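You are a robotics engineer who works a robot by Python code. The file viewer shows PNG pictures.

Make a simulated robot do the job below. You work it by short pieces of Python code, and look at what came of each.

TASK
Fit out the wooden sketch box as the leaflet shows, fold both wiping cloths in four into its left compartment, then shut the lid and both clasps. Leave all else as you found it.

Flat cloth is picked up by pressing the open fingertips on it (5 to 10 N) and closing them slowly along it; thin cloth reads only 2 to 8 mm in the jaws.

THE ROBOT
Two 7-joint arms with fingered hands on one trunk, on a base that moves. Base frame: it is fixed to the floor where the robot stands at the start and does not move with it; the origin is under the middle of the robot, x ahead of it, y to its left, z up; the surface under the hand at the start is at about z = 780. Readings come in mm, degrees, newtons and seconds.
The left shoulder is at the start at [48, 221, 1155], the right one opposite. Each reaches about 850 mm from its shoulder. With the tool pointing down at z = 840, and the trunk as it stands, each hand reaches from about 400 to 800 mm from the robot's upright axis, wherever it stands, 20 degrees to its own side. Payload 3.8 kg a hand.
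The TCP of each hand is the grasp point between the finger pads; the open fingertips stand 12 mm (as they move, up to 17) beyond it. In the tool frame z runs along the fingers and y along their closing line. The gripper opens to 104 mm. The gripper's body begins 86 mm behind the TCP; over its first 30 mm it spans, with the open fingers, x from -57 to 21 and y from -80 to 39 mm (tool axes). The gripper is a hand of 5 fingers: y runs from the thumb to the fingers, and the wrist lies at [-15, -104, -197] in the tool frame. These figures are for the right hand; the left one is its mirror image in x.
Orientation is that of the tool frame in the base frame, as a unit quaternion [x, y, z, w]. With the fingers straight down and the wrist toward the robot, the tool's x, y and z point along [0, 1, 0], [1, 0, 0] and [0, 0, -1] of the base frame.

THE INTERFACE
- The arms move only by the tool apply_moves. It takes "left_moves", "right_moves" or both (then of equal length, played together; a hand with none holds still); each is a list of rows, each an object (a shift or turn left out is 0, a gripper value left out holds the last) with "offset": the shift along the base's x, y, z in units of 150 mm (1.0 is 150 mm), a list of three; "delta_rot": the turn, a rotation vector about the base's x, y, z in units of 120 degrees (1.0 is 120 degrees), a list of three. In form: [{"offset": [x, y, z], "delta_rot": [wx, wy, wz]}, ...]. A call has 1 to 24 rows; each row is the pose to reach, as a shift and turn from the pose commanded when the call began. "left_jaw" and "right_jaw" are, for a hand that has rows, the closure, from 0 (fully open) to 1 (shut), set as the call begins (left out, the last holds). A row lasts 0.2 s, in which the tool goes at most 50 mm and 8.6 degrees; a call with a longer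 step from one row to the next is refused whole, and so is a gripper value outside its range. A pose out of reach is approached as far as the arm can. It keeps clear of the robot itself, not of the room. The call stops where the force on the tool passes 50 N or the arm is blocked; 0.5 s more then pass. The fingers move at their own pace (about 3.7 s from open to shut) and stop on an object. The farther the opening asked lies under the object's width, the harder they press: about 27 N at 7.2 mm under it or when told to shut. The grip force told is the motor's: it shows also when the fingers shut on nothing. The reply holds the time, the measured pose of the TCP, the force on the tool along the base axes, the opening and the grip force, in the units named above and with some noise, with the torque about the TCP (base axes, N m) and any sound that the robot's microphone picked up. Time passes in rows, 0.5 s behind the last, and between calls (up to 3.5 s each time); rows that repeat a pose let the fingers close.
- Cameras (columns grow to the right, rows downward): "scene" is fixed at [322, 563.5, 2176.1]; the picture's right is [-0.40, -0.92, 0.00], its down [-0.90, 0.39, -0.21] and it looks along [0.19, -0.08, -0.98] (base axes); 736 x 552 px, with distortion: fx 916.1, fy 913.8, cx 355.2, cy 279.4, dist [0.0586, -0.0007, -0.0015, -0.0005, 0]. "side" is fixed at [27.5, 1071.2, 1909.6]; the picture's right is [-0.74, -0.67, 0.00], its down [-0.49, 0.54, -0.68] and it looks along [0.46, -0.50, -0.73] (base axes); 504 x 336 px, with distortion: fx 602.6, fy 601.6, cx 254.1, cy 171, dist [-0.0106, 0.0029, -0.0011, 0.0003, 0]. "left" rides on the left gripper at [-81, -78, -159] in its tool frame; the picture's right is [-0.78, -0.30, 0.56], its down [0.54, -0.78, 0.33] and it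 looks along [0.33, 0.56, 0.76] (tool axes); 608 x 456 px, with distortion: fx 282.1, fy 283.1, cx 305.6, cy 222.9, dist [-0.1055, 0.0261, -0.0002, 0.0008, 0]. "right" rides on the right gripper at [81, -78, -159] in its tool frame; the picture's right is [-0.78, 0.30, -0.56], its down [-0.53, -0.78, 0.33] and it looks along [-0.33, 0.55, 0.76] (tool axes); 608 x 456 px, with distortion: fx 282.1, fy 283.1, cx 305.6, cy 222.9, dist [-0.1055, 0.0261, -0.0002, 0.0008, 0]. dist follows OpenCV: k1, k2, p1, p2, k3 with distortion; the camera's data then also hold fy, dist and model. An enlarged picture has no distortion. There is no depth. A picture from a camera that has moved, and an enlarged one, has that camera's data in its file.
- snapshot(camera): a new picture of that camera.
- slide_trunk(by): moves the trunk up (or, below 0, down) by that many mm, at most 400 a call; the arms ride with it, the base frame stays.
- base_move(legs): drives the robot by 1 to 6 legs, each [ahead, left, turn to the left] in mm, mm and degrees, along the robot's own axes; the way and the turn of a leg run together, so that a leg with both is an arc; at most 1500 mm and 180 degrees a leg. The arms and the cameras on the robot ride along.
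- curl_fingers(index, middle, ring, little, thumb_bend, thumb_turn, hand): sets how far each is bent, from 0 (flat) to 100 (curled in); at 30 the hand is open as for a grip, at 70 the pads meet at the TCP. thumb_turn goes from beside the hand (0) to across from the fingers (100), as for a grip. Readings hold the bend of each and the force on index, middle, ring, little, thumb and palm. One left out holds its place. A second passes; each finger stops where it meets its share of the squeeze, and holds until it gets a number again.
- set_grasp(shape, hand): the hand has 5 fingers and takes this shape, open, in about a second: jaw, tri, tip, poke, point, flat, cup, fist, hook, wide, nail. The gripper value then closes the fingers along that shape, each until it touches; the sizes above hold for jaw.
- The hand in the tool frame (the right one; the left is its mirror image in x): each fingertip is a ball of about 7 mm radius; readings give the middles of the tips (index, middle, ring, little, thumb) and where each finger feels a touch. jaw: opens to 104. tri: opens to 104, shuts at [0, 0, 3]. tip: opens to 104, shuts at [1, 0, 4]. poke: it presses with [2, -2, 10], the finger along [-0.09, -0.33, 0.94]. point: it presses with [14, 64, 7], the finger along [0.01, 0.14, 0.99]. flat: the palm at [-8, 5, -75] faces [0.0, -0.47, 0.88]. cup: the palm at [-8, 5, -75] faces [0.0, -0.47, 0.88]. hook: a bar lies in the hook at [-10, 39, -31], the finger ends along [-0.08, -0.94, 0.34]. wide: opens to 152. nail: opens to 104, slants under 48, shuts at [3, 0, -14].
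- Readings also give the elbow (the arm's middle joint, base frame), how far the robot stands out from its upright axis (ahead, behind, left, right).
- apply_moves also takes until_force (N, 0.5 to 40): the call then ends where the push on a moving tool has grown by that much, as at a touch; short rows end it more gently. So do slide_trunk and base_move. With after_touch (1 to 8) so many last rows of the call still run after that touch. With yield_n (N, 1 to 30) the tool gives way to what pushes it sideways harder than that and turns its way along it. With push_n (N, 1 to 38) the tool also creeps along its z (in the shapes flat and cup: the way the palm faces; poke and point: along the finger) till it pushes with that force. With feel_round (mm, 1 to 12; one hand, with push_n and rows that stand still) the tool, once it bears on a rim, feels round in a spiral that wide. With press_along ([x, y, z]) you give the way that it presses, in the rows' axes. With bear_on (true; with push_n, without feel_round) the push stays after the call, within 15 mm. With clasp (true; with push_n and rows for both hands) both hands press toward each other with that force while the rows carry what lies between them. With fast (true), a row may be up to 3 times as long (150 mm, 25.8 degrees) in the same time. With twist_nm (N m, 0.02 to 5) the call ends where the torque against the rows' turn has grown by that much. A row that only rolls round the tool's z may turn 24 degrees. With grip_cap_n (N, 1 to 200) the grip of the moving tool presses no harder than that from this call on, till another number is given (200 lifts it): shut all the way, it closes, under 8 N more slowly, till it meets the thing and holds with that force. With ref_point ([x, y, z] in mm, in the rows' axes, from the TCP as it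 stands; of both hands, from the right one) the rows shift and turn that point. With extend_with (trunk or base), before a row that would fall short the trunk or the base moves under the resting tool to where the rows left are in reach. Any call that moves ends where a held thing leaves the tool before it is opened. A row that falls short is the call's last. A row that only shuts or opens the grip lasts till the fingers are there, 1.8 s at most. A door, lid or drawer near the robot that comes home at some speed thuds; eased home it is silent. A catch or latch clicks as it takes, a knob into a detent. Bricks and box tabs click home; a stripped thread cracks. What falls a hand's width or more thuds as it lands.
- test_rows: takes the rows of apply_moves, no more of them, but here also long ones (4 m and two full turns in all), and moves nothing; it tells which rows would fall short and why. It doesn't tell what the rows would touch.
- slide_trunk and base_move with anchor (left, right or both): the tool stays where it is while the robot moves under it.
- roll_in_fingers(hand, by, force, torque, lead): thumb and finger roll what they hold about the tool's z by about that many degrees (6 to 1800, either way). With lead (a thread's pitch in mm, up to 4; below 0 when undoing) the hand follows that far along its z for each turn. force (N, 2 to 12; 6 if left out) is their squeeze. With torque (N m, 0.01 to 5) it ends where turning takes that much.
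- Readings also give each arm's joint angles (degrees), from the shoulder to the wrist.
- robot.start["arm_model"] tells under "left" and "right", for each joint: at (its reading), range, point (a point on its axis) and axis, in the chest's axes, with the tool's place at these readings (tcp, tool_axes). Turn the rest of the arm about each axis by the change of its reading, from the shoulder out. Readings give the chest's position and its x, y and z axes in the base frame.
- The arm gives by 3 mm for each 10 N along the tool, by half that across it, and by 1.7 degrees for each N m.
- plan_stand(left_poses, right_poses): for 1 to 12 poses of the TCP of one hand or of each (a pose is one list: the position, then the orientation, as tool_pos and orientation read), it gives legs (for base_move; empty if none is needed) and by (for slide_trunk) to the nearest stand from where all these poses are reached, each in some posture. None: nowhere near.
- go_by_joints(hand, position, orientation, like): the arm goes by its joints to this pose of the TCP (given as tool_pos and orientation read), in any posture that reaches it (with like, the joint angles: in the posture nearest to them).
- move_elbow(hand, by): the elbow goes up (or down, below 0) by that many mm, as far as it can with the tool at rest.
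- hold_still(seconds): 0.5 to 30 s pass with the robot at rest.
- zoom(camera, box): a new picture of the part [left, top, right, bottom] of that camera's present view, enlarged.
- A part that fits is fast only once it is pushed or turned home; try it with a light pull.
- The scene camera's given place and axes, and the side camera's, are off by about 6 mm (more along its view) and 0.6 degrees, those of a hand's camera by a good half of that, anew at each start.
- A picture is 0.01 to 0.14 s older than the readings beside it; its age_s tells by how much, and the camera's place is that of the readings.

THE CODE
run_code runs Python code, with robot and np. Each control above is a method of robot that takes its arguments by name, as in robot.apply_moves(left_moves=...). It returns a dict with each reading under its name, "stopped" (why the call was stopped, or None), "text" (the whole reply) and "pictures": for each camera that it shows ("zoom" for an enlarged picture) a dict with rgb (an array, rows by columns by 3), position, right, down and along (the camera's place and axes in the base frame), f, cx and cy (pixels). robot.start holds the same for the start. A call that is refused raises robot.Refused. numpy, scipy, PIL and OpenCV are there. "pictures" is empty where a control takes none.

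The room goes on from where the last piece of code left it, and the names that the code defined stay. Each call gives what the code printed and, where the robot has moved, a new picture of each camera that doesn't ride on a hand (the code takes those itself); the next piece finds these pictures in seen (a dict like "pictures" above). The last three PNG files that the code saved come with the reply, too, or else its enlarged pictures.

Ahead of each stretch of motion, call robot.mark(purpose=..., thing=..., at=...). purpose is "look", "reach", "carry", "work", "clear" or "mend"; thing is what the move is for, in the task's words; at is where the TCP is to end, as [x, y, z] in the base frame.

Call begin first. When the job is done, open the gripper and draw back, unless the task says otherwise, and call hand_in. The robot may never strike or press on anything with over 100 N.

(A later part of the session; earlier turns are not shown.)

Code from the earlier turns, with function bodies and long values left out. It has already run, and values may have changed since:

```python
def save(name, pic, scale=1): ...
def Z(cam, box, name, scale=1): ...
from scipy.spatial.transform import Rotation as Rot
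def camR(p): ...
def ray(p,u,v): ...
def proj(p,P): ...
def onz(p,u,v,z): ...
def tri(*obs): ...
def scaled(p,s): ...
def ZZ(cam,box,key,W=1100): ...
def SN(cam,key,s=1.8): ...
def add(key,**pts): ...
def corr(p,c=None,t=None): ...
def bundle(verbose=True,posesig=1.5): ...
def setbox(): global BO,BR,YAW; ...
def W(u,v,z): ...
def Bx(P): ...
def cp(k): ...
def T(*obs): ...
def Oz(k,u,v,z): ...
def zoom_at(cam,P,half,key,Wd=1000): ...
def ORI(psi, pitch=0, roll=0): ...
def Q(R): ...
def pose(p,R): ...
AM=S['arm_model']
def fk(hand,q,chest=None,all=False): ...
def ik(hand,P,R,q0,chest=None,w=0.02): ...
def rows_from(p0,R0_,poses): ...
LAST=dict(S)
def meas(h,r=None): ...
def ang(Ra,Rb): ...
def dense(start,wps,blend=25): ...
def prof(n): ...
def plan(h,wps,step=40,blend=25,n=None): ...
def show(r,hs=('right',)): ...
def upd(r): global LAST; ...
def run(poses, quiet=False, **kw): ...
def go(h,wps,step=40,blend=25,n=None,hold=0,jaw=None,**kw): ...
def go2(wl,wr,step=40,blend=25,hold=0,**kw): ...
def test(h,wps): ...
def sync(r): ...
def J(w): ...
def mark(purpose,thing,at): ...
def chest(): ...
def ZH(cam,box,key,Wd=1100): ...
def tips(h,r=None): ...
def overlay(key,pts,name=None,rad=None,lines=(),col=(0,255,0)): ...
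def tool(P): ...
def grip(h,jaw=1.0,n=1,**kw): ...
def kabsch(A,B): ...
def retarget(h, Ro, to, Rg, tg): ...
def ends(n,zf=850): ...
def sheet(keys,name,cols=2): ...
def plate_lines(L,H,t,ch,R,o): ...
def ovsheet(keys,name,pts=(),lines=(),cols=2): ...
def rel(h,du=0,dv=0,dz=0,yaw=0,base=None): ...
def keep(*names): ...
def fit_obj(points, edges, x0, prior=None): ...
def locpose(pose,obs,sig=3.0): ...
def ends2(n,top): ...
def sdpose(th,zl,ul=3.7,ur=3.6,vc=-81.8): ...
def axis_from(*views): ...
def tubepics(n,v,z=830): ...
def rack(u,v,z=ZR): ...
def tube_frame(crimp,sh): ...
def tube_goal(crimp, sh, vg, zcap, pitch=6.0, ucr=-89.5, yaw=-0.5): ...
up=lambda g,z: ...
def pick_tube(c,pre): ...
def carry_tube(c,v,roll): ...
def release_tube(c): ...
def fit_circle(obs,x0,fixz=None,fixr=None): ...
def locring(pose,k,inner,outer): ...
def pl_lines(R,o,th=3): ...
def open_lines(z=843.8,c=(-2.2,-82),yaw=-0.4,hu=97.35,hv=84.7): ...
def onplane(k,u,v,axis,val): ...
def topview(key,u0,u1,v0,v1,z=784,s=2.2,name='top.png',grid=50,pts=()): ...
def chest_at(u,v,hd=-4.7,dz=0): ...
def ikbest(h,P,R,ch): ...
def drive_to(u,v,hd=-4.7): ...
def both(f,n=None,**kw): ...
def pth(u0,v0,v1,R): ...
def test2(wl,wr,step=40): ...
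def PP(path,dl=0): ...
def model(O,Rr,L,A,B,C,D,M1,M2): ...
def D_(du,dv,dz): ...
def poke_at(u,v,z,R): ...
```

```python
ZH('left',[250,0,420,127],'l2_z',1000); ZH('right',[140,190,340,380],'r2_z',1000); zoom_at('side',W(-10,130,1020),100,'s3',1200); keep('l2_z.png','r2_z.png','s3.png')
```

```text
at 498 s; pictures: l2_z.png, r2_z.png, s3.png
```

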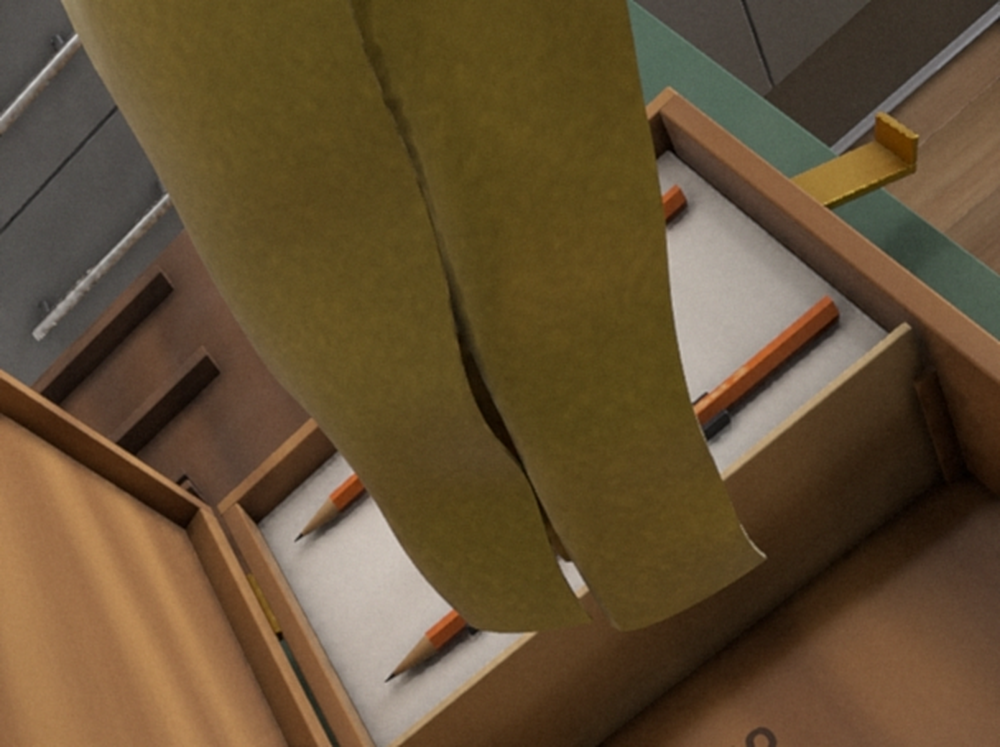

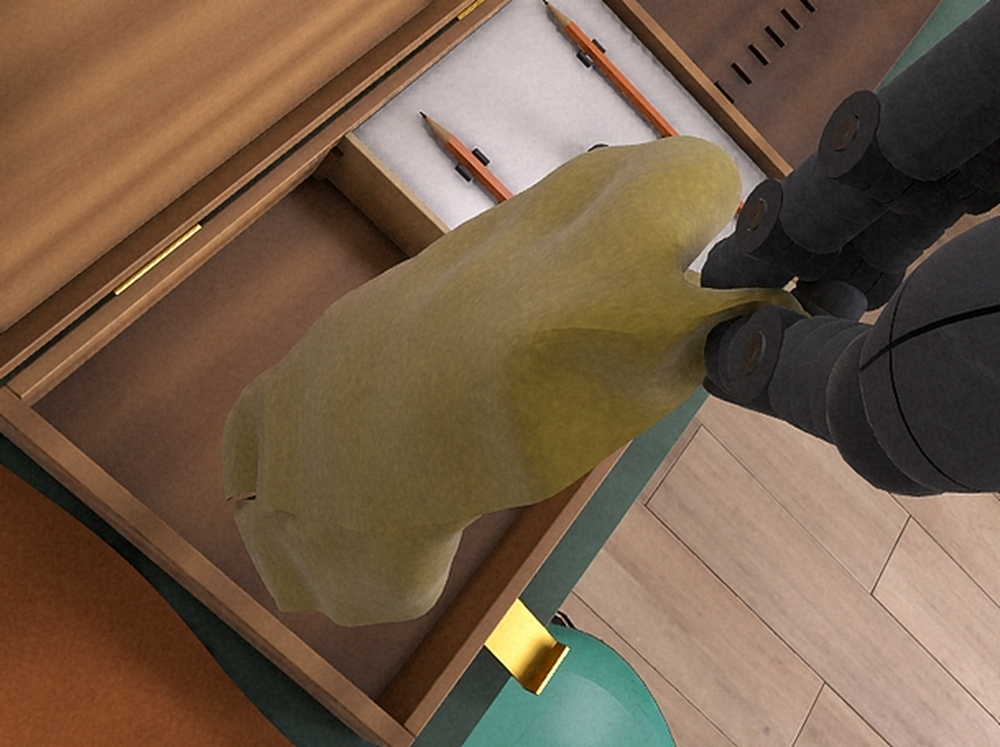

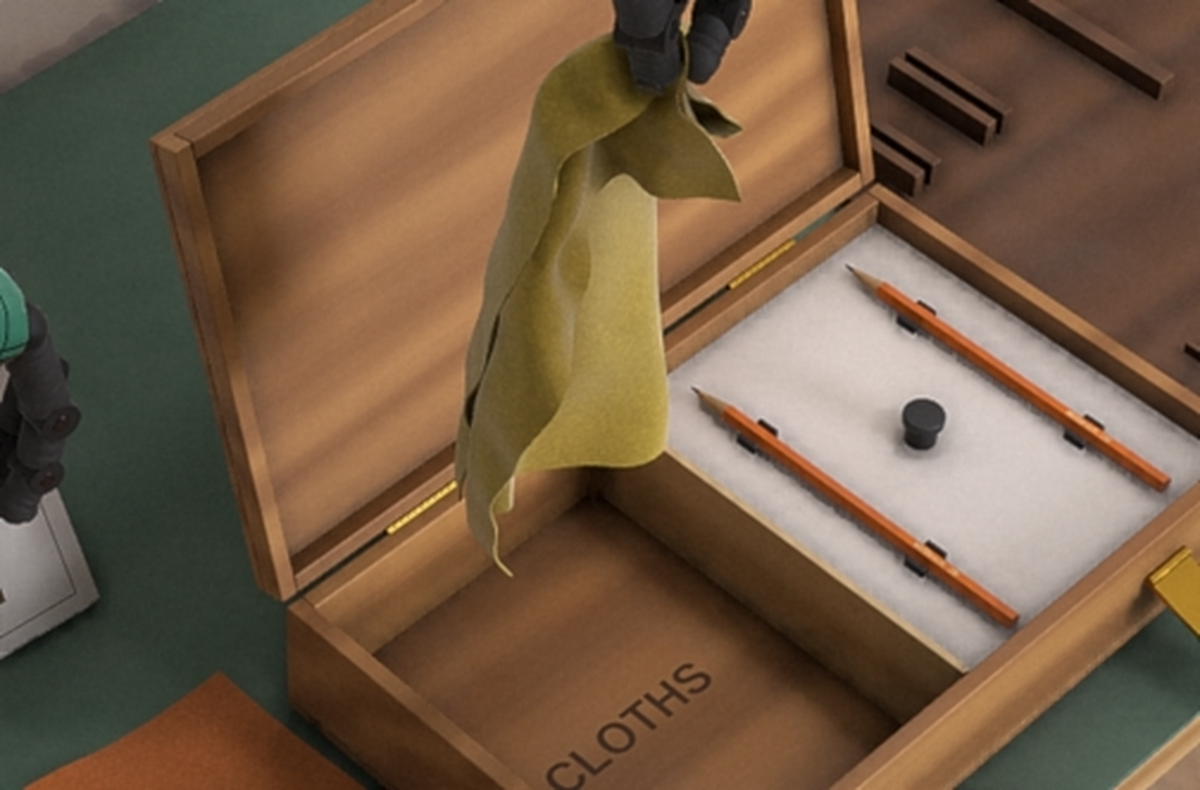

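```python
print('A',T(('l2_z',765,557),('s3',511,575),('r2_z',280,612)))
print('flute',T(('l2_z',622,630),('r2_z',234,517)))
print('D',T(('l2_z',590,622),('r2_z',226,502),('s3',462,498)))
def epi(k1,u,v,k2,zs):
    return [(z,Oz(k1,u,v,z).round(0)[:2],np.round(proj(cp(k2),W(*Oz(k1,u,v,z))))) for z in zs]
for p in [(740,522),(720,470),(685,370),(665,230),(640,70)]:
    print(p); 
    for e in epi('l2_z',*p,'s3',[930,945,960,975,990,1005,1020]): print('   ',e)
```

```text
A (array([ -9.3, 171.9, 955.3]), [5.5, 2.5, 5.6])
flute (array([ 18.2, 160.7, 949.5]), [3.9, 3.9])
D (array([ 24.2, 161.1, 959.7]), [3.6, 4.2, 2.8])
(740, 522)
    (930, array([-10., 136.]), array([578., 574.]))
    (945, array([ -7., 153.]), array([541., 568.]))
    (960, array([ -4., 170.]), array([502., 562.]))
    (975, array([ -1., 187.]), array([463., 556.]))
    (990, array([  2., 204.]), array([422., 549.]))
    (1005, array([  5., 222.]), array([381., 542.]))
    (1020, array([  8., 239.]), array([338., 535.]))
(720, 470)
    (930, array([-13., 119.]), array([617., 556.]))
    (945, array([-10., 137.]), array([578., 550.]))
    (960, array([ -7., 155.]), array([538., 545.]))
    (975, array([ -4., 174.]), array([497., 540.]))
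    (990, array([ -1., 192.]), array([454., 534.]))
    (1005, array([  2., 210.]), array([410., 528.]))
    (1020, array([  5., 229.]), array([365., 522.]))
(685, 370)
    (930, array([-21.,  84.]), array([698., 519.]))
    (945, array([-18., 105.]), array([655., 516.]))
    (960, array([-14., 125.]), array([611., 512.]))
    (975, array([-11., 146.]), array([566., 509.]))
    (990, array([ -7., 167.]), array([519., 505.]))
    (1005, array([ -3., 187.]), array([470., 502.]))
    (1020, array([  0., 208.]), array([420., 498.]))
(665, 230)
    (930, array([-39.,  38.]), array([817., 479.]))
    (945, array([-34.,  62.]), array([769., 478.]))
    (960, array([-29.,  85.]), array([719., 477.]))
    (975, array([-24., 109.]), array([667., 476.]))
    (990, array([-20., 132.]), array([614., 474.]))
    (1005, array([-15., 156.]), array([559., 473.]))
    (1020, array([-10., 179.]), array([502., 472.]))
(640, 70)
    (930, array([-61., -23.]), array([969., 428.]))
    (945, array([-55.,   5.]), array([914., 429.]))
    (960, array([-48.,  32.]), array([856., 431.]))
    (975, array([-42.,  60.]), array([797., 432.]))
    (990, array([-36.,  87.]), array([736., 434.]))
    (1005, array([-30., 115.]), array([673., 435.]))
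    (1020, array([-24., 142.]), array([607., 437.]))
at 498 s; pictures: none, as the robot has not moved
```

```python
print(AM['left']['range']); print(AM['right']['range'])
def HS(h,az,el=0,tw=0):
    # handshake: tool z along azimuth az, elevation el (up +), index side up
    a,e=np.radians([az,el]); z=np.array([np.cos(a)*np.cos(e),np.sin(a)*np.cos(e),np.sin(e)])
    dn=np.array([0,0,-1.]); dn=dn-z*(dn@z); dn/=np.linalg.norm(dn)
    x=dn if h=='left' else -dn
    y=np.cross(z,x); return BR@np.stack([x,y,z],1)@Rot.from_euler('z',tw,degrees=True).as_matrix()
def elb(h,q,ch):
    return None
ch=chest()
for (u,v) in [(-9,172),(40,250),(60,330),(60,420)]:
    for az in (0,-15,-30):
        q,e=ikbest('left',W(u,v,960),HS('left',az),ch)
        q2,e2=ik('right',W(u,v-62,1165),ORI(-75+az),np.array(LAST['right_joint angles']),ch)
        print(u,v,az,round(e),q.round(0),'| R',round(e2),q2.round(0))
```

```text
[[-66.0, 170.0], [-23.0, 147.0], [-147.0, 147.0], [2.0, 144.0], [-164.0, 164.0], [-115.0, 115.0], [-172.0, 172.0]]
[[-66.0, 170.0], [-23.0, 147.0], [-147.0, 147.0], [2.0, 144.0], [-164.0, 164.0], [-115.0, 115.0], [-172.0, 172.0]]
-9 172 0 0 [ 19. -14. -58.  79. -86. -96. 172.] | R 0 [ 132.   20. -108.   89.   98. -115.  132.]
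-9 172 -15 0 [ -8. -23. -38.  94.  68.  55.  -8.] | R 0 [ 136.   14. -116.   81.  109. -115.  142.]
-9 172 -30 0 [-14. -19. -34. 104.  75.  32. -13.] | R 0 [ 139.    8. -126.   73.  122. -115.  150.]
40 250 0 0 [  98.  -11. -138.   87.   40. -115. -124.] | R 0 [ 127.    1. -109.   62.   96. -114.  125.]
40 250 -15 0 [ -6. -23. -25.  99.  73.  41. -11.] | R 0 [ 131.   -8. -123.   49.  113. -115.  131.]
40 250 -30 0 [-11. -23. -18. 107.  87.  17. -25.] | R 5 [ 133.  -18. -147.   39.  139. -115.  134.]
60 330 0 0 [ 101.    1. -141.   95.   33. -112. -123.] | R 3 [ 121.  -23. -112.   26.   95. -115.  112.]
60 330 -15 0 [ -6. -23. -13. 105.  80.  28. -17.] | R 22 [ 125.  -23. -125.   27.  113. -115.  125.]
60 330 -30 0 [ -7. -16.  -9. 111. 122.  13. -51.] | R 39 [ 127.  -23. -135.   28.  129. -115.  139.]
60 420 0 0 [ 104.   14. -147.  104.   24. -109. -120.] | R 48 [ 116.  -23.  -90.   33.   75. -115.  122.]
60 420 -15 0 [ -6. -23.   1. 111. 100.  15. -34.] | R 64 [ 119.  -23.  -98.   32.   89. -115.  136.]
60 420 -30 0 [ -6.   4.  -5. 114. 137.  18. -45.] | R 78 [ 121.  -23. -105.   30.  104. -115.  149.]
at 498 s; pictures: none, as the robot has not moved
```

```python
ch=chest(); q0=np.array(LAST['left_joint angles'])
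def RY(R,az): return BR@Rot.from_euler('z',az,degrees=True).as_matrix()@BR.T@R
for (u,v) in [(-9,172),(-60,172),(40,230)]:
    for az in (0,-15,-30):
      for pit in (-70,-85):
        q,e=ik('left',W(u,v,965),RY(ORI(-90,pit),az),q0,ch)
        print(u,v,az,pit,round(e),q.round(0))
test('left',[(W(20,330,1000),ORI(-90,-30)),(W(-70,230,975),RY(ORI(-90,-75),-10)),(W(-60,182,968),RY(ORI(-90,-85),-10))])
print('bright',T(('s3',660,455),('r2_z',425,610)))
```

```text
-9 172 0 -70 0 [ 18.  18. -44. 123.   4. -45. -59.]
-9 172 0 -85 0 [  1.   7. -35. 120.   5. -26. -88.]
-9 172 -15 -70 0 [ 23.  27. -41. 121.  36. -38. -80.]
-9 172 -15 -85 0 [ 15.  27. -41. 118.  38. -20. -96.]
-9 172 -30 -70 0 [  26.   29.  -37.  114.   71.  -42. -110.]
-9 172 -30 -85 0 [  13.   19.  -27.  112.   81.  -40. -142.]
-60 172 0 -70 0 [ 13.  22. -48. 131.  -4. -47. -53.]
-60 172 0 -85 0 [ -9.   8. -37. 127.   0. -25. -90.]
-60 172 -15 -70 0 [ 15.  29. -42. 130.  28. -40. -76.]
-60 172 -15 -85 0 [  5.  27. -39. 127.  30. -22. -96.]
-60 172 -30 -70 0 [  23.   36.  -42.  124.   65.  -37. -101.]
-60 172 -30 -85 0 [   8.   28.  -33.  122.   79.  -32. -137.]
40 230 0 -70 0 [ 19.  22. -34. 119.  21. -41. -71.]
40 230 0 -85 0 [  8.  16. -29. 116.  22. -24. -93.]
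40 230 -15 -70 0 [ 26.  32. -36. 114.  57. -36. -94.]
40 230 -15 -85 0 [ 30.  42. -49. 112.  57.  -9. -99.]
40 230 -30 -70 0 [  25.   23.  -23.  105.   80.  -55. -125.]
40 230 -30 -85 0 [  15.   12.  -13.  103.   86.  -55. -150.]
every row is in reach
left fingertips at the last pose, as now bent (base frame): [[462.0, 426.0, 961.0], [464.0, 426.0, 979.0], [414.0, 467.0, 1000.0], [409.0, 469.0, 1011.0], [472.0, 466.0, 970.0]]
bright (array([ -39.2,  148.2, 1022.9]), [10.9, 10.9])
at 498 s; pictures: scene, side
```

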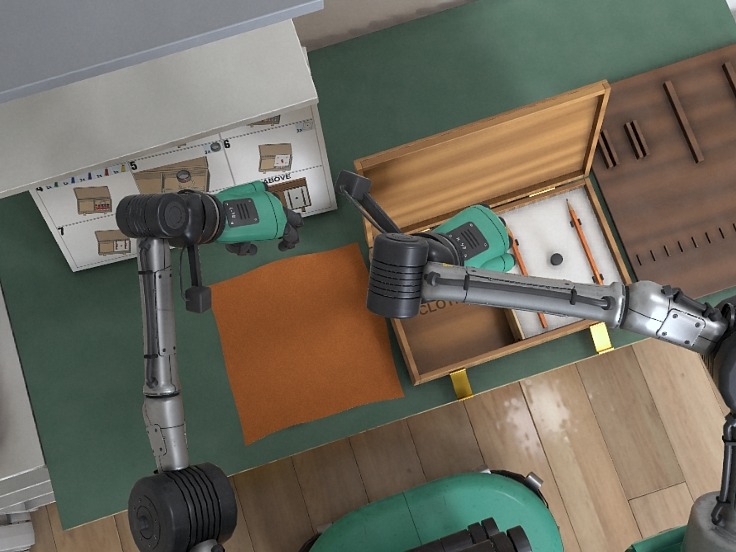

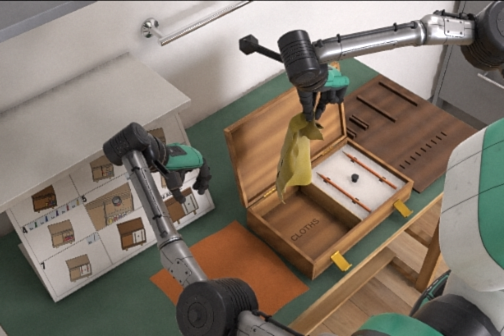

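```python
RA=RY(ORI(-90,-85),-15)
mark('mend','corner of the yellow wiping cloth',W(3,168,968))
r=go('left',[(W(20,330,1000),ORI(-90,-30)),(W(-65,225,975),RY(ORI(-90,-75),-12)),(W(-42,181,968),RA)],step=32,hold=1)
ZH('left',[200,170,420,335],'l3_z',1100); zoom_at('side',W(-20,170,975),50,'s3',1100); ZH('right',[140,250,300,370],'r3_z',1000); keep('l3_z.png','r3_z.png','s3.png')
print([Bx(t).round(1) for t in tips('left')])
```

```text
left box [-42.3 180.9 970.7] err [-0.3 -0.   2.7] [-0.3 -0.2  0.1] F [-0.4  0.9  0.3] T [0.0, 0.02, -0.07] w 26.5 g 0.1 ff [0.0, 0.0, 0.1, 0.0, 0.1, 0.0] q [14.5, 34.4, -45.2, 125.3, 20.4, -17.8, -76.2]
t 502.2 stopped None []
[array([-44.8, 160.8, 961.3]), array([-42.6, 160.8, 980.5]), array([ -92.3,  201.5, 1000.8]), array([ -97.9,  204. , 1011.9]), array([-34.1, 200.8, 970.2])]
at 502 s; pictures: scene, side, l3_z.png, s3.png, r3_z.png
```

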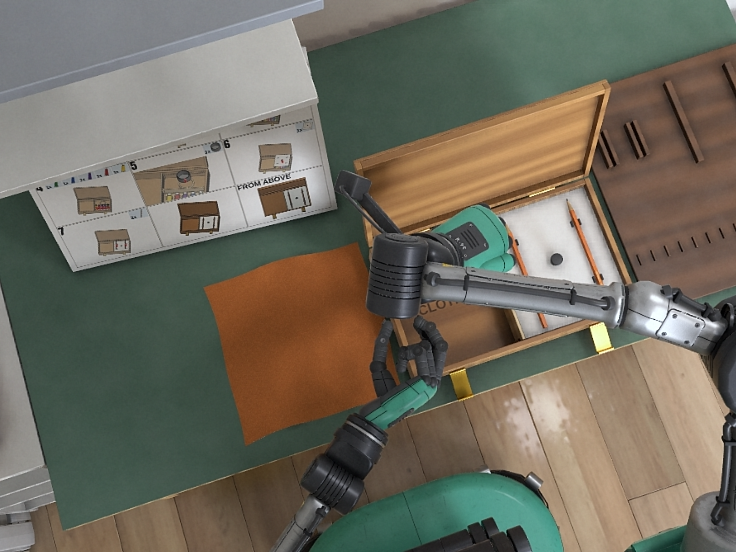

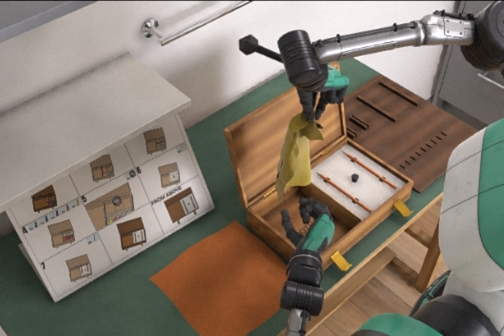

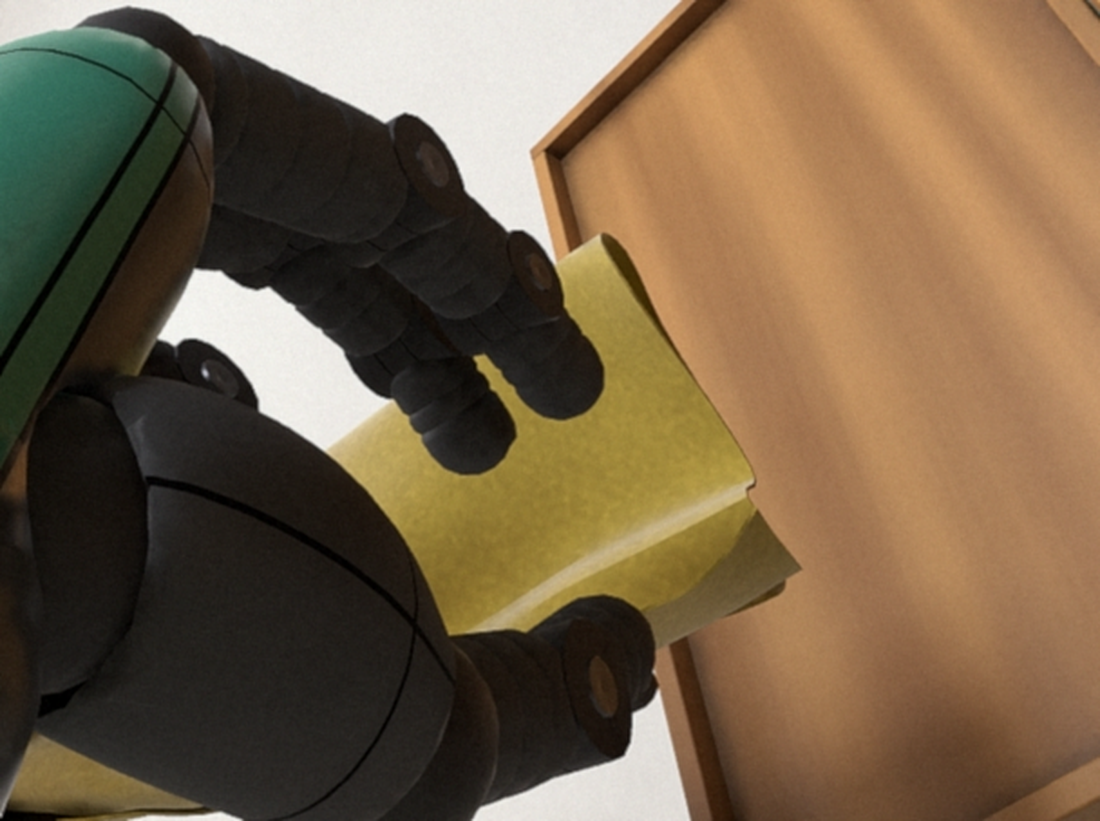

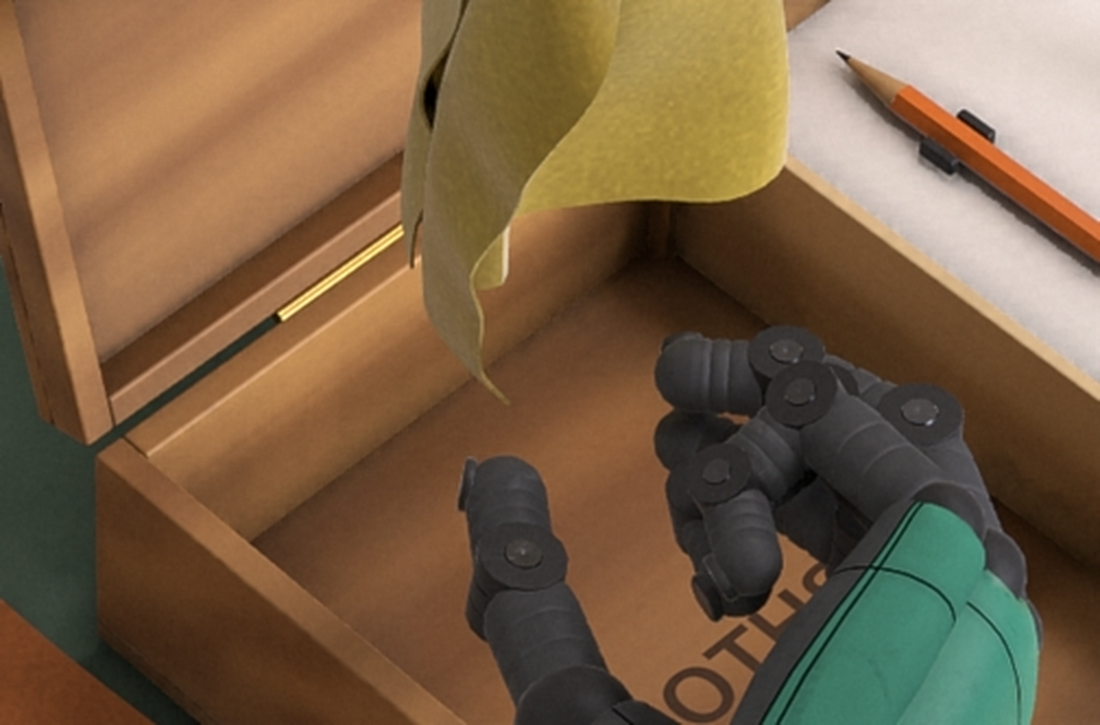

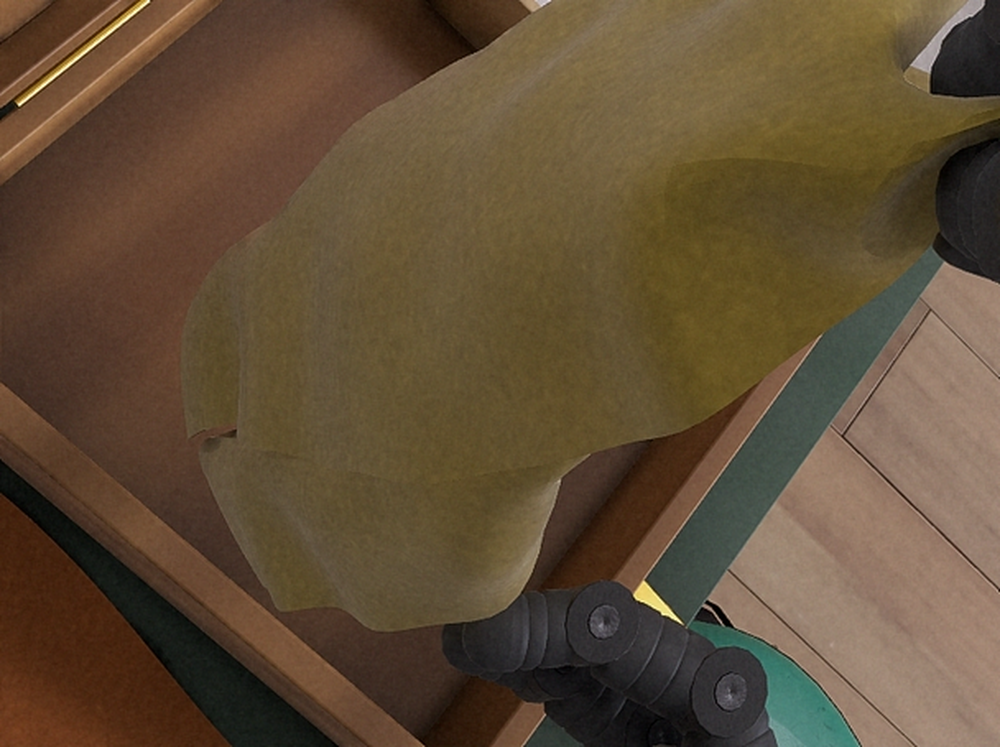

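```python
print('A',T(('l3_z',801,570),('s3',510,404),('r3_z',281,611)), T(('l3_z',801,570),('s3',510,404)))
print('mid',T(('l3_z',470,432),('s3',688,372),('r3_z',475,645)),T(('l3_z',470,432),('s3',688,372)))
print('idx',T(('l3_z',562,378),('s3',690,440)))
print('thumb',T(('l3_z',605,640),('s3',512,490)))
print('inner fold',T(('l3_z',752,482),('s3',497,285)))
print('edge',T(('l3_z',756,515),('s3',480,372)), T(('l3_z',710,572),('s3',476,275)))
```

```text
A (array([-10.5, 175.3, 952.1]), [11.2, 6.3, 7.5]) (array([ -3. , 173.4, 949.9]), [7.6, 7.6])
mid (array([-42.9, 158.7, 981.1]), [2.5, 2.2, 2.4]) (array([-40.4, 156.7, 980.4]), [1.2, 1.2])
idx (array([-42.1, 157.3, 962.5]), [1.8, 1.8])
thumb (array([-31.9, 195.1, 969.9]), [1.7, 1.7])
inner fold (array([ 13.9, 150.2, 954.7]), [0.4, 0.4])
edge (array([  1.6, 166.4, 952.4]), [0.1, 0.1]) (array([ 12.1, 161.6, 967.5]), [2.7, 2.7])
at 502 s; pictures: none, as the robot has not moved
```

```python
print('A',T(('l3_z',756,515),('s3',510,404),('r3_z',281,611)), T(('l3_z',756,515),('s3',510,404)))
print('flute',T(('l3_z',801,570),('r3_z',200,452)),T(('l3_z',801,570),('s3',432,320)))
for p in [(710,572),(680,595),(645,612)]:
    print(p)
    for e in epi('l3_z',*p,'s3',[960,965,970,975,980,985,990]): print('   ',e)
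```

```text
A (array([-12.4, 172.5, 953. ]), [4.9, 4.4, 5.0]) (array([ -6.1, 169.1, 951.1]), [2.2, 2.2])
flute (array([ 17.4, 164.6, 953.7]), [3.8, 3.8]) (array([ 17.8, 166.4, 953.3]), [2.1, 2.1])
(710, 572)
    (960, array([ -8., 178.]), array([472., 406.]))
    (965, array([  8., 168.]), array([455., 317.]))
    (970, array([ 23., 158.]), array([438., 229.]))
    (975, array([ 38., 147.]), array([422., 143.]))
    (980, array([ 53., 137.]), array([405.,  57.]))
    (985, array([ 68., 127.]), array([389., -27.]))
    (990, array([ 83., 116.]), array([ 373., -110.]))
(680, 595)
    (960, array([-23., 190.]), array([487., 487.]))
    (965, array([-10., 181.]), array([471., 403.]))
    (970, array([  4., 172.]), array([455., 321.]))
    (975, array([ 18., 163.]), array([439., 239.]))
    (980, array([ 31., 153.]), array([424., 159.]))
    (985, array([ 45., 144.]), array([409.,  79.]))
    (990, array([ 59., 135.]), array([394.,   0.]))
(645, 612)
    (960, array([-38., 200.]), array([505., 558.]))
    (965, array([-26., 192.]), array([490., 480.]))
    (970, array([-13., 183.]), array([476., 402.]))
    (975, array([ -1., 175.]), array([462., 325.]))
    (980, array([ 12., 166.]), array([447., 249.]))
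    (985, array([ 24., 158.]), array([433., 173.]))
    (990, array([ 37., 150.]), array([419.,  99.]))
at 502 s; pictures: none, as the robot has not moved
```

```python
mark('mend','corner of the yellow wiping cloth',W(1,173,966))
r=go('left',[(W(1,173,965.5),RA)],step=12,hold=1,jaw=J(20))
ZH('left',[200,170,420,335],'l3_z',1100); zoom_at('side',W(0,170,975),40,'s3',1100); keep('l3_z.png','s3.png')
```

```text
left box [  0.7 172.9 967.4] err [-0.3 -0.   1.9] [-0.3 -0.1  0.2] F [-0.4  0.9  0.3] T [0.0, 0.03, -0.07] w 18.7 g 0.1 ff [0.0, 0.1, 0.1, 0.0, 0.1, 0.0] q [23.7, 32.5, -48.6, 116.8, 24.5, -15.8, -75.7]
t 503.5 stopped None []
at 504 s; pictures: scene, side, l3_z.png, s3.png
```

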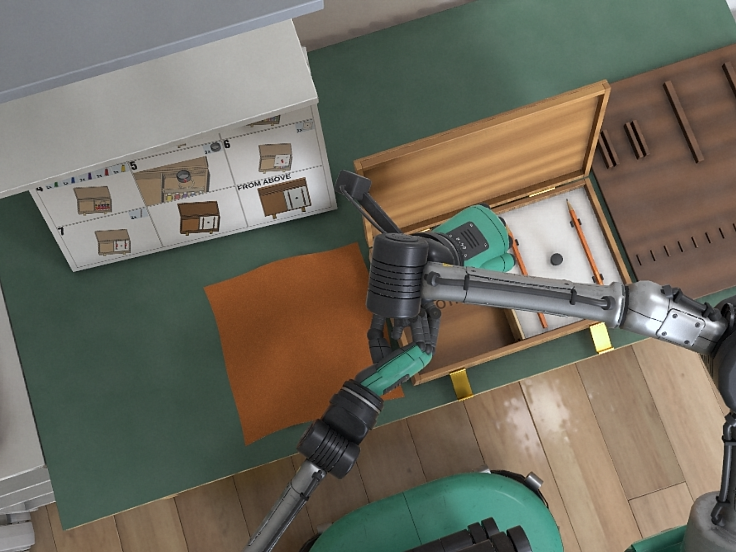

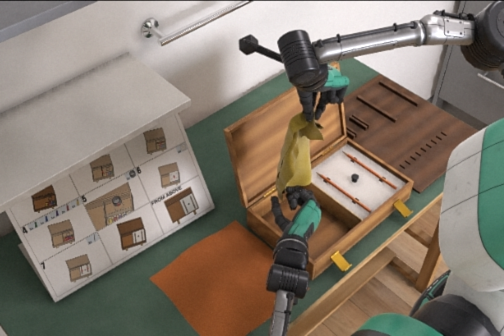

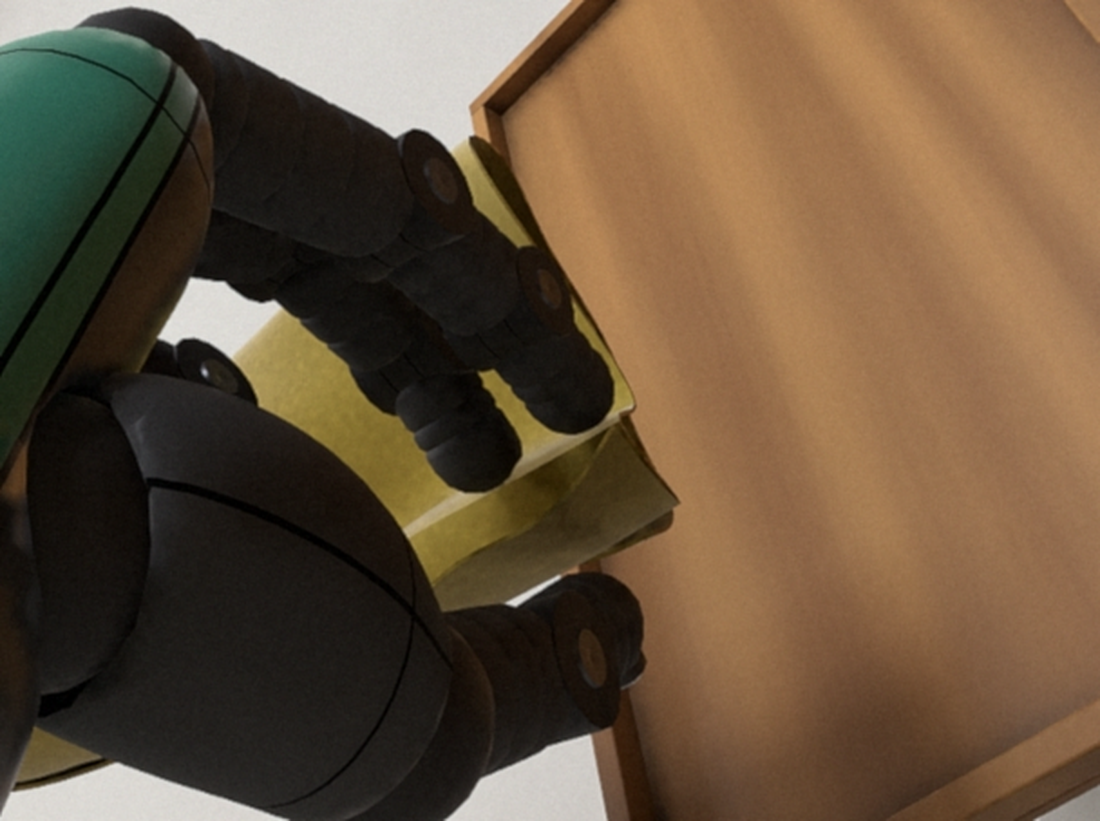

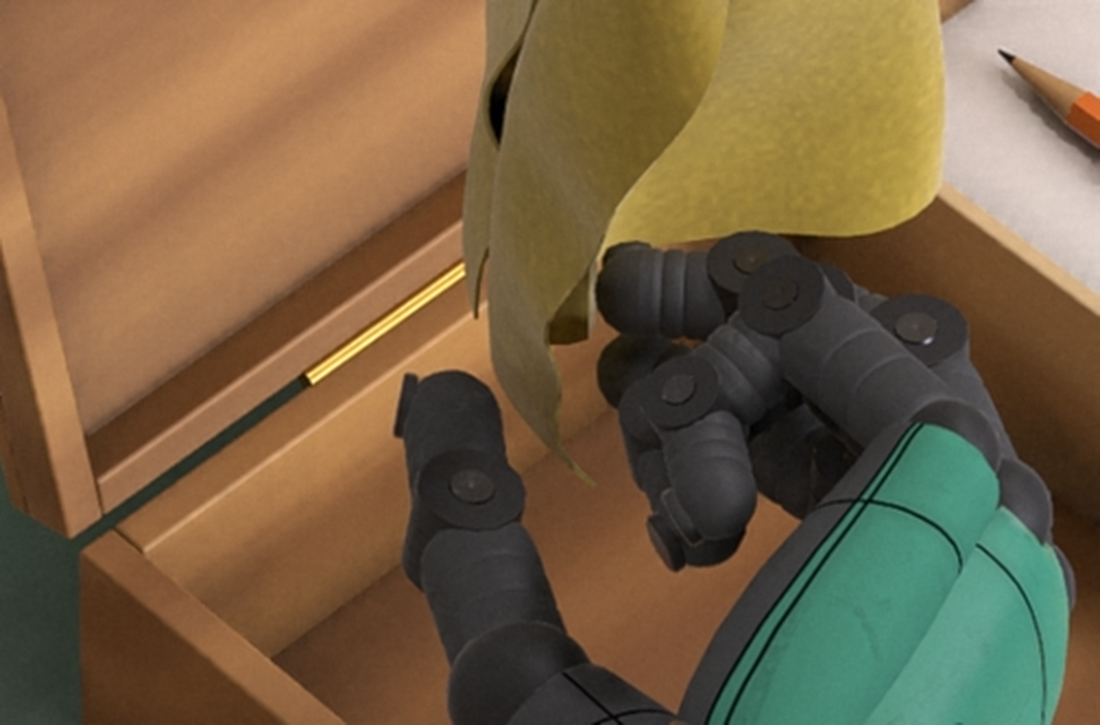

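```python
ZH('right',[160,300,260,375],'r3_z',1000); keep('r3_z.png')
print('A',T(('l3_z',622,417),('s3',594,484)))
print('flute',T(('l3_z',679,502),('s3',497,385)))
print('mid',T(('l3_z',480,447),('s3',640,290)),'idx',T(('l3_z',570,392),('s3',640,372)),'thumb',T(('l3_z',595,617),('s3',452,415)))
print([Bx(t).round(1) for t in tips('left')])
```

```text
A (array([ -4.6, 167.1, 949.5]), [1.8, 1.8])
flute (array([ 18.1, 166.4, 953. ]), [2.2, 2.2])
mid (array([  3. , 151.1, 976.4]), [2.2, 2.2]) idx (array([  1.5, 151.7, 958.8]), [2.2, 2.2]) thumb (array([ 10.1, 184. , 966.7]), [1.7, 1.7])
[array([  0. , 155.1, 957.8]), array([  0.7, 155. , 976.1]), array([-48.1, 192.6, 996.5]), array([ -54.9,  195.8, 1008.7]), array([  8.1, 188.2, 967. ])]
at 504 s; pictures: r3_z.png
```

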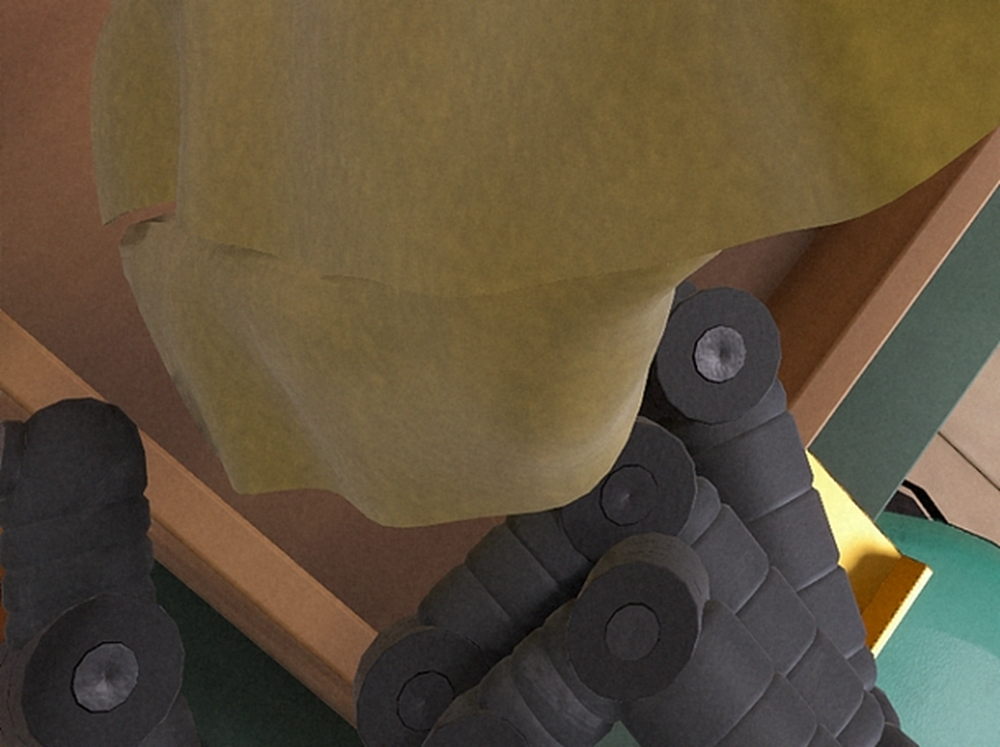

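```python
r=go('left',[(W(3,172.5,965),RA)],n=2,hold=5,jaw=1,grip_cap_n=14)
print(r['left_fingertips'])
ZH('left',[200,170,420,335],'l3_z',1100); zoom_at('side',W(0,170,975),40,'s3',1100); keep('l3_z.png','s3.png')
```

```text
left box [  2.4 172.5 966.7] err [-0.6  0.   1.7] [-0.3 -0.1  0.2] F [-0.5  1.2  0.3] T [-0.01, 0.01, -0.08] w 0.0 g 13.6 ff [0.0, 0.0, 0.0, 0.0, 0.0, 0.1] q [24.0, 32.4, -48.8, 116.4, 24.6, -15.7, -75.7]
t 505.4 stopped None []
[[-10.0, -0.9, 2.8], [9.3, 1.8, 5.0], [24.6, -7.0, -58.6], [35.3, -8.9, -65.6], [2.2, -6.2, 4.3]]
at 506 s; pictures: scene, side, l3_z.png, s3.png
```

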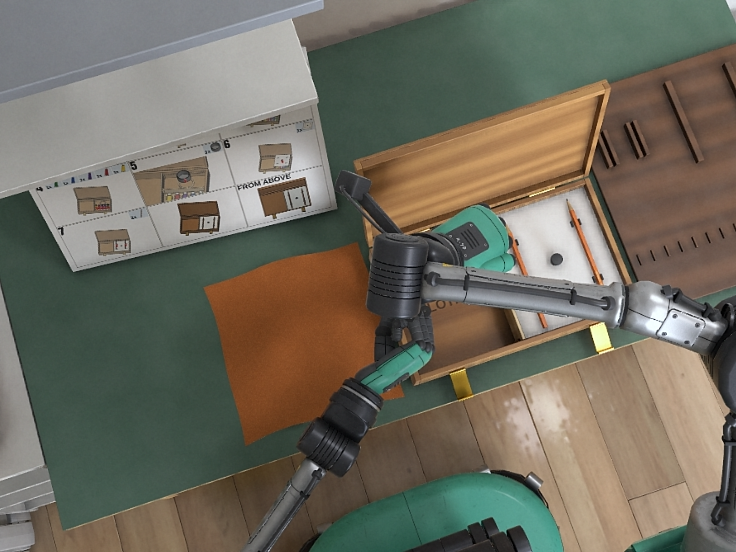

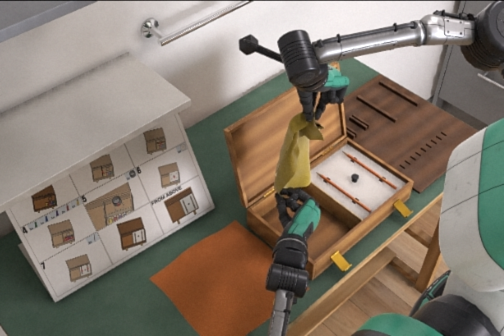

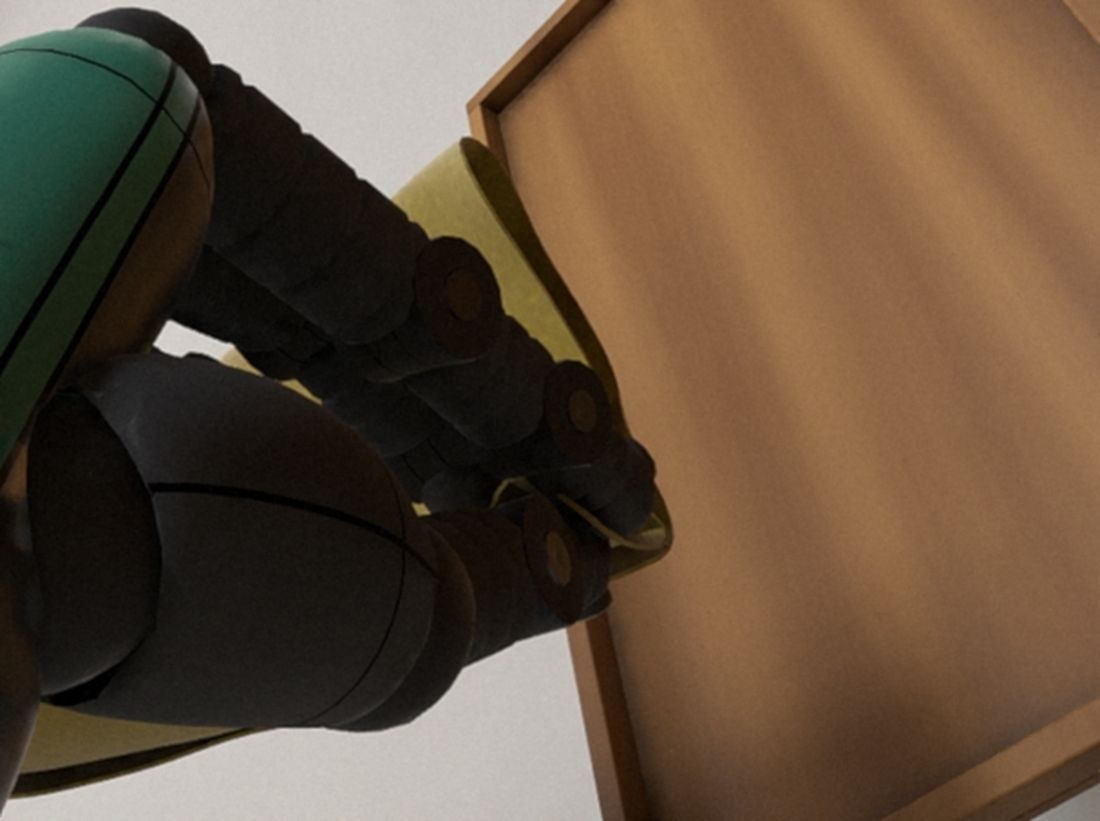

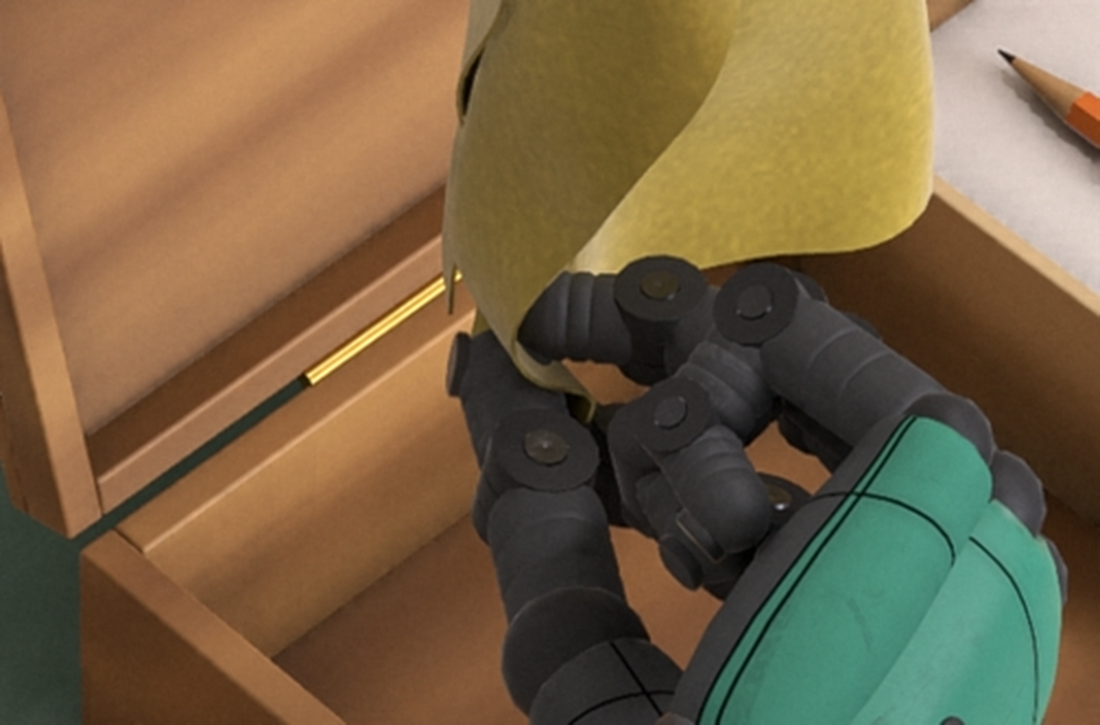

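```python
wl=[(W(-40,255,1020),RY(ORI(-90,-65),-8)),(W(-60,330,1175),ORI(-90,-15))]
wr=[(W(10,145,1165),ORI(-55)),(W(35,190,1150),ORI(-25))]
test2(wl,wr,28)
```

```text
dist [206. 200. 195. 193. 190. 184. 175. 168. 163. 159. 157. 158. 160. 165. 169. 171.]
every row is in reach
left fingertips at the last pose, as now bent (base frame): [[468.0, 595.0, 1172.0], [487.0, 591.0, 1175.0], [485.0, 600.0, 1243.0], [494.0, 600.0, 1251.0], [480.0, 599.0, 1174.0]]
right fingertips at the last pose, as now bent (base frame): [[568.0, 450.0, 1146.0], [556.0, 437.0, 1147.0], [544.0, 427.0, 1217.0], [536.0, 417.0, 1222.0], [554.0, 451.0, 1147.0]]
at 506 s; pictures: scene, side
```

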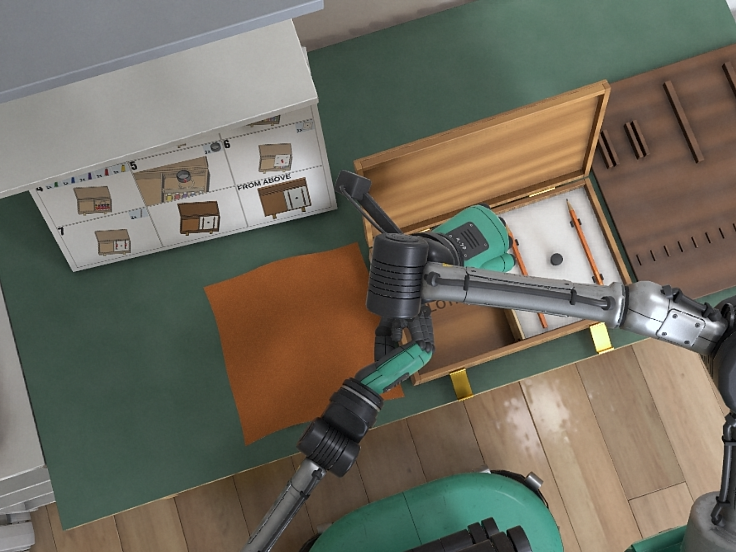

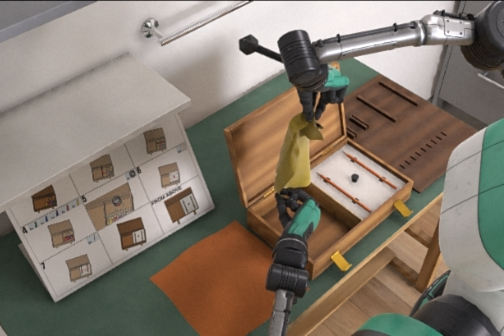

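```python
mark('mend','yellow wiping cloth',W(-60,330,1175))
r=go2(wl,wr,step=28,hold=1)
print(r['left_fingertips'])
zoom_at('side',W(-10,260,1100),130,'s3',1100); zoom_at('scene',W(-10,260,1100),150,'c3',1000); keep('s3.png','c3.png')
```

```text
left box [ -60.6  330.1 1177.1] err [-0.6  0.2  2.1] [ 0.  -0.5 -0. ] F [-0.3  0.1 -0.2] T [-0.03, -0.05, 0.01] w 0.0 g 13.9 ff [0.0, 0.1, 0.0, 0.1, 0.0, 0.1] q [72.2, 36.4, -28.6, 110.5, 91.5, -100.5, -31.1]
right box [  34.8  190.9 1151.9] err [-0.2  0.9  1.9] [ 0.3  0.2 -0.1] F [ 0.1  0.  -0.2] T [-0.01, 0.02, -0.03] w 0.0 g 16.1 ff [0.0, 0.0, 0.1, 0.0, 0.0, 0.1] q [132.6, 19.4, -108.7, 91.7, 88.1, -86.5, 93.4]
t 509.4 stopped None []
[[-10.0, -0.9, 2.8], [12.4, 1.7, 4.7], [24.6, -4.2, -66.3], [37.4, -6.1, -70.3], [3.0, -3.2, 2.6]]
at 510 s; pictures: scene, side, s3.png, c3.png
```

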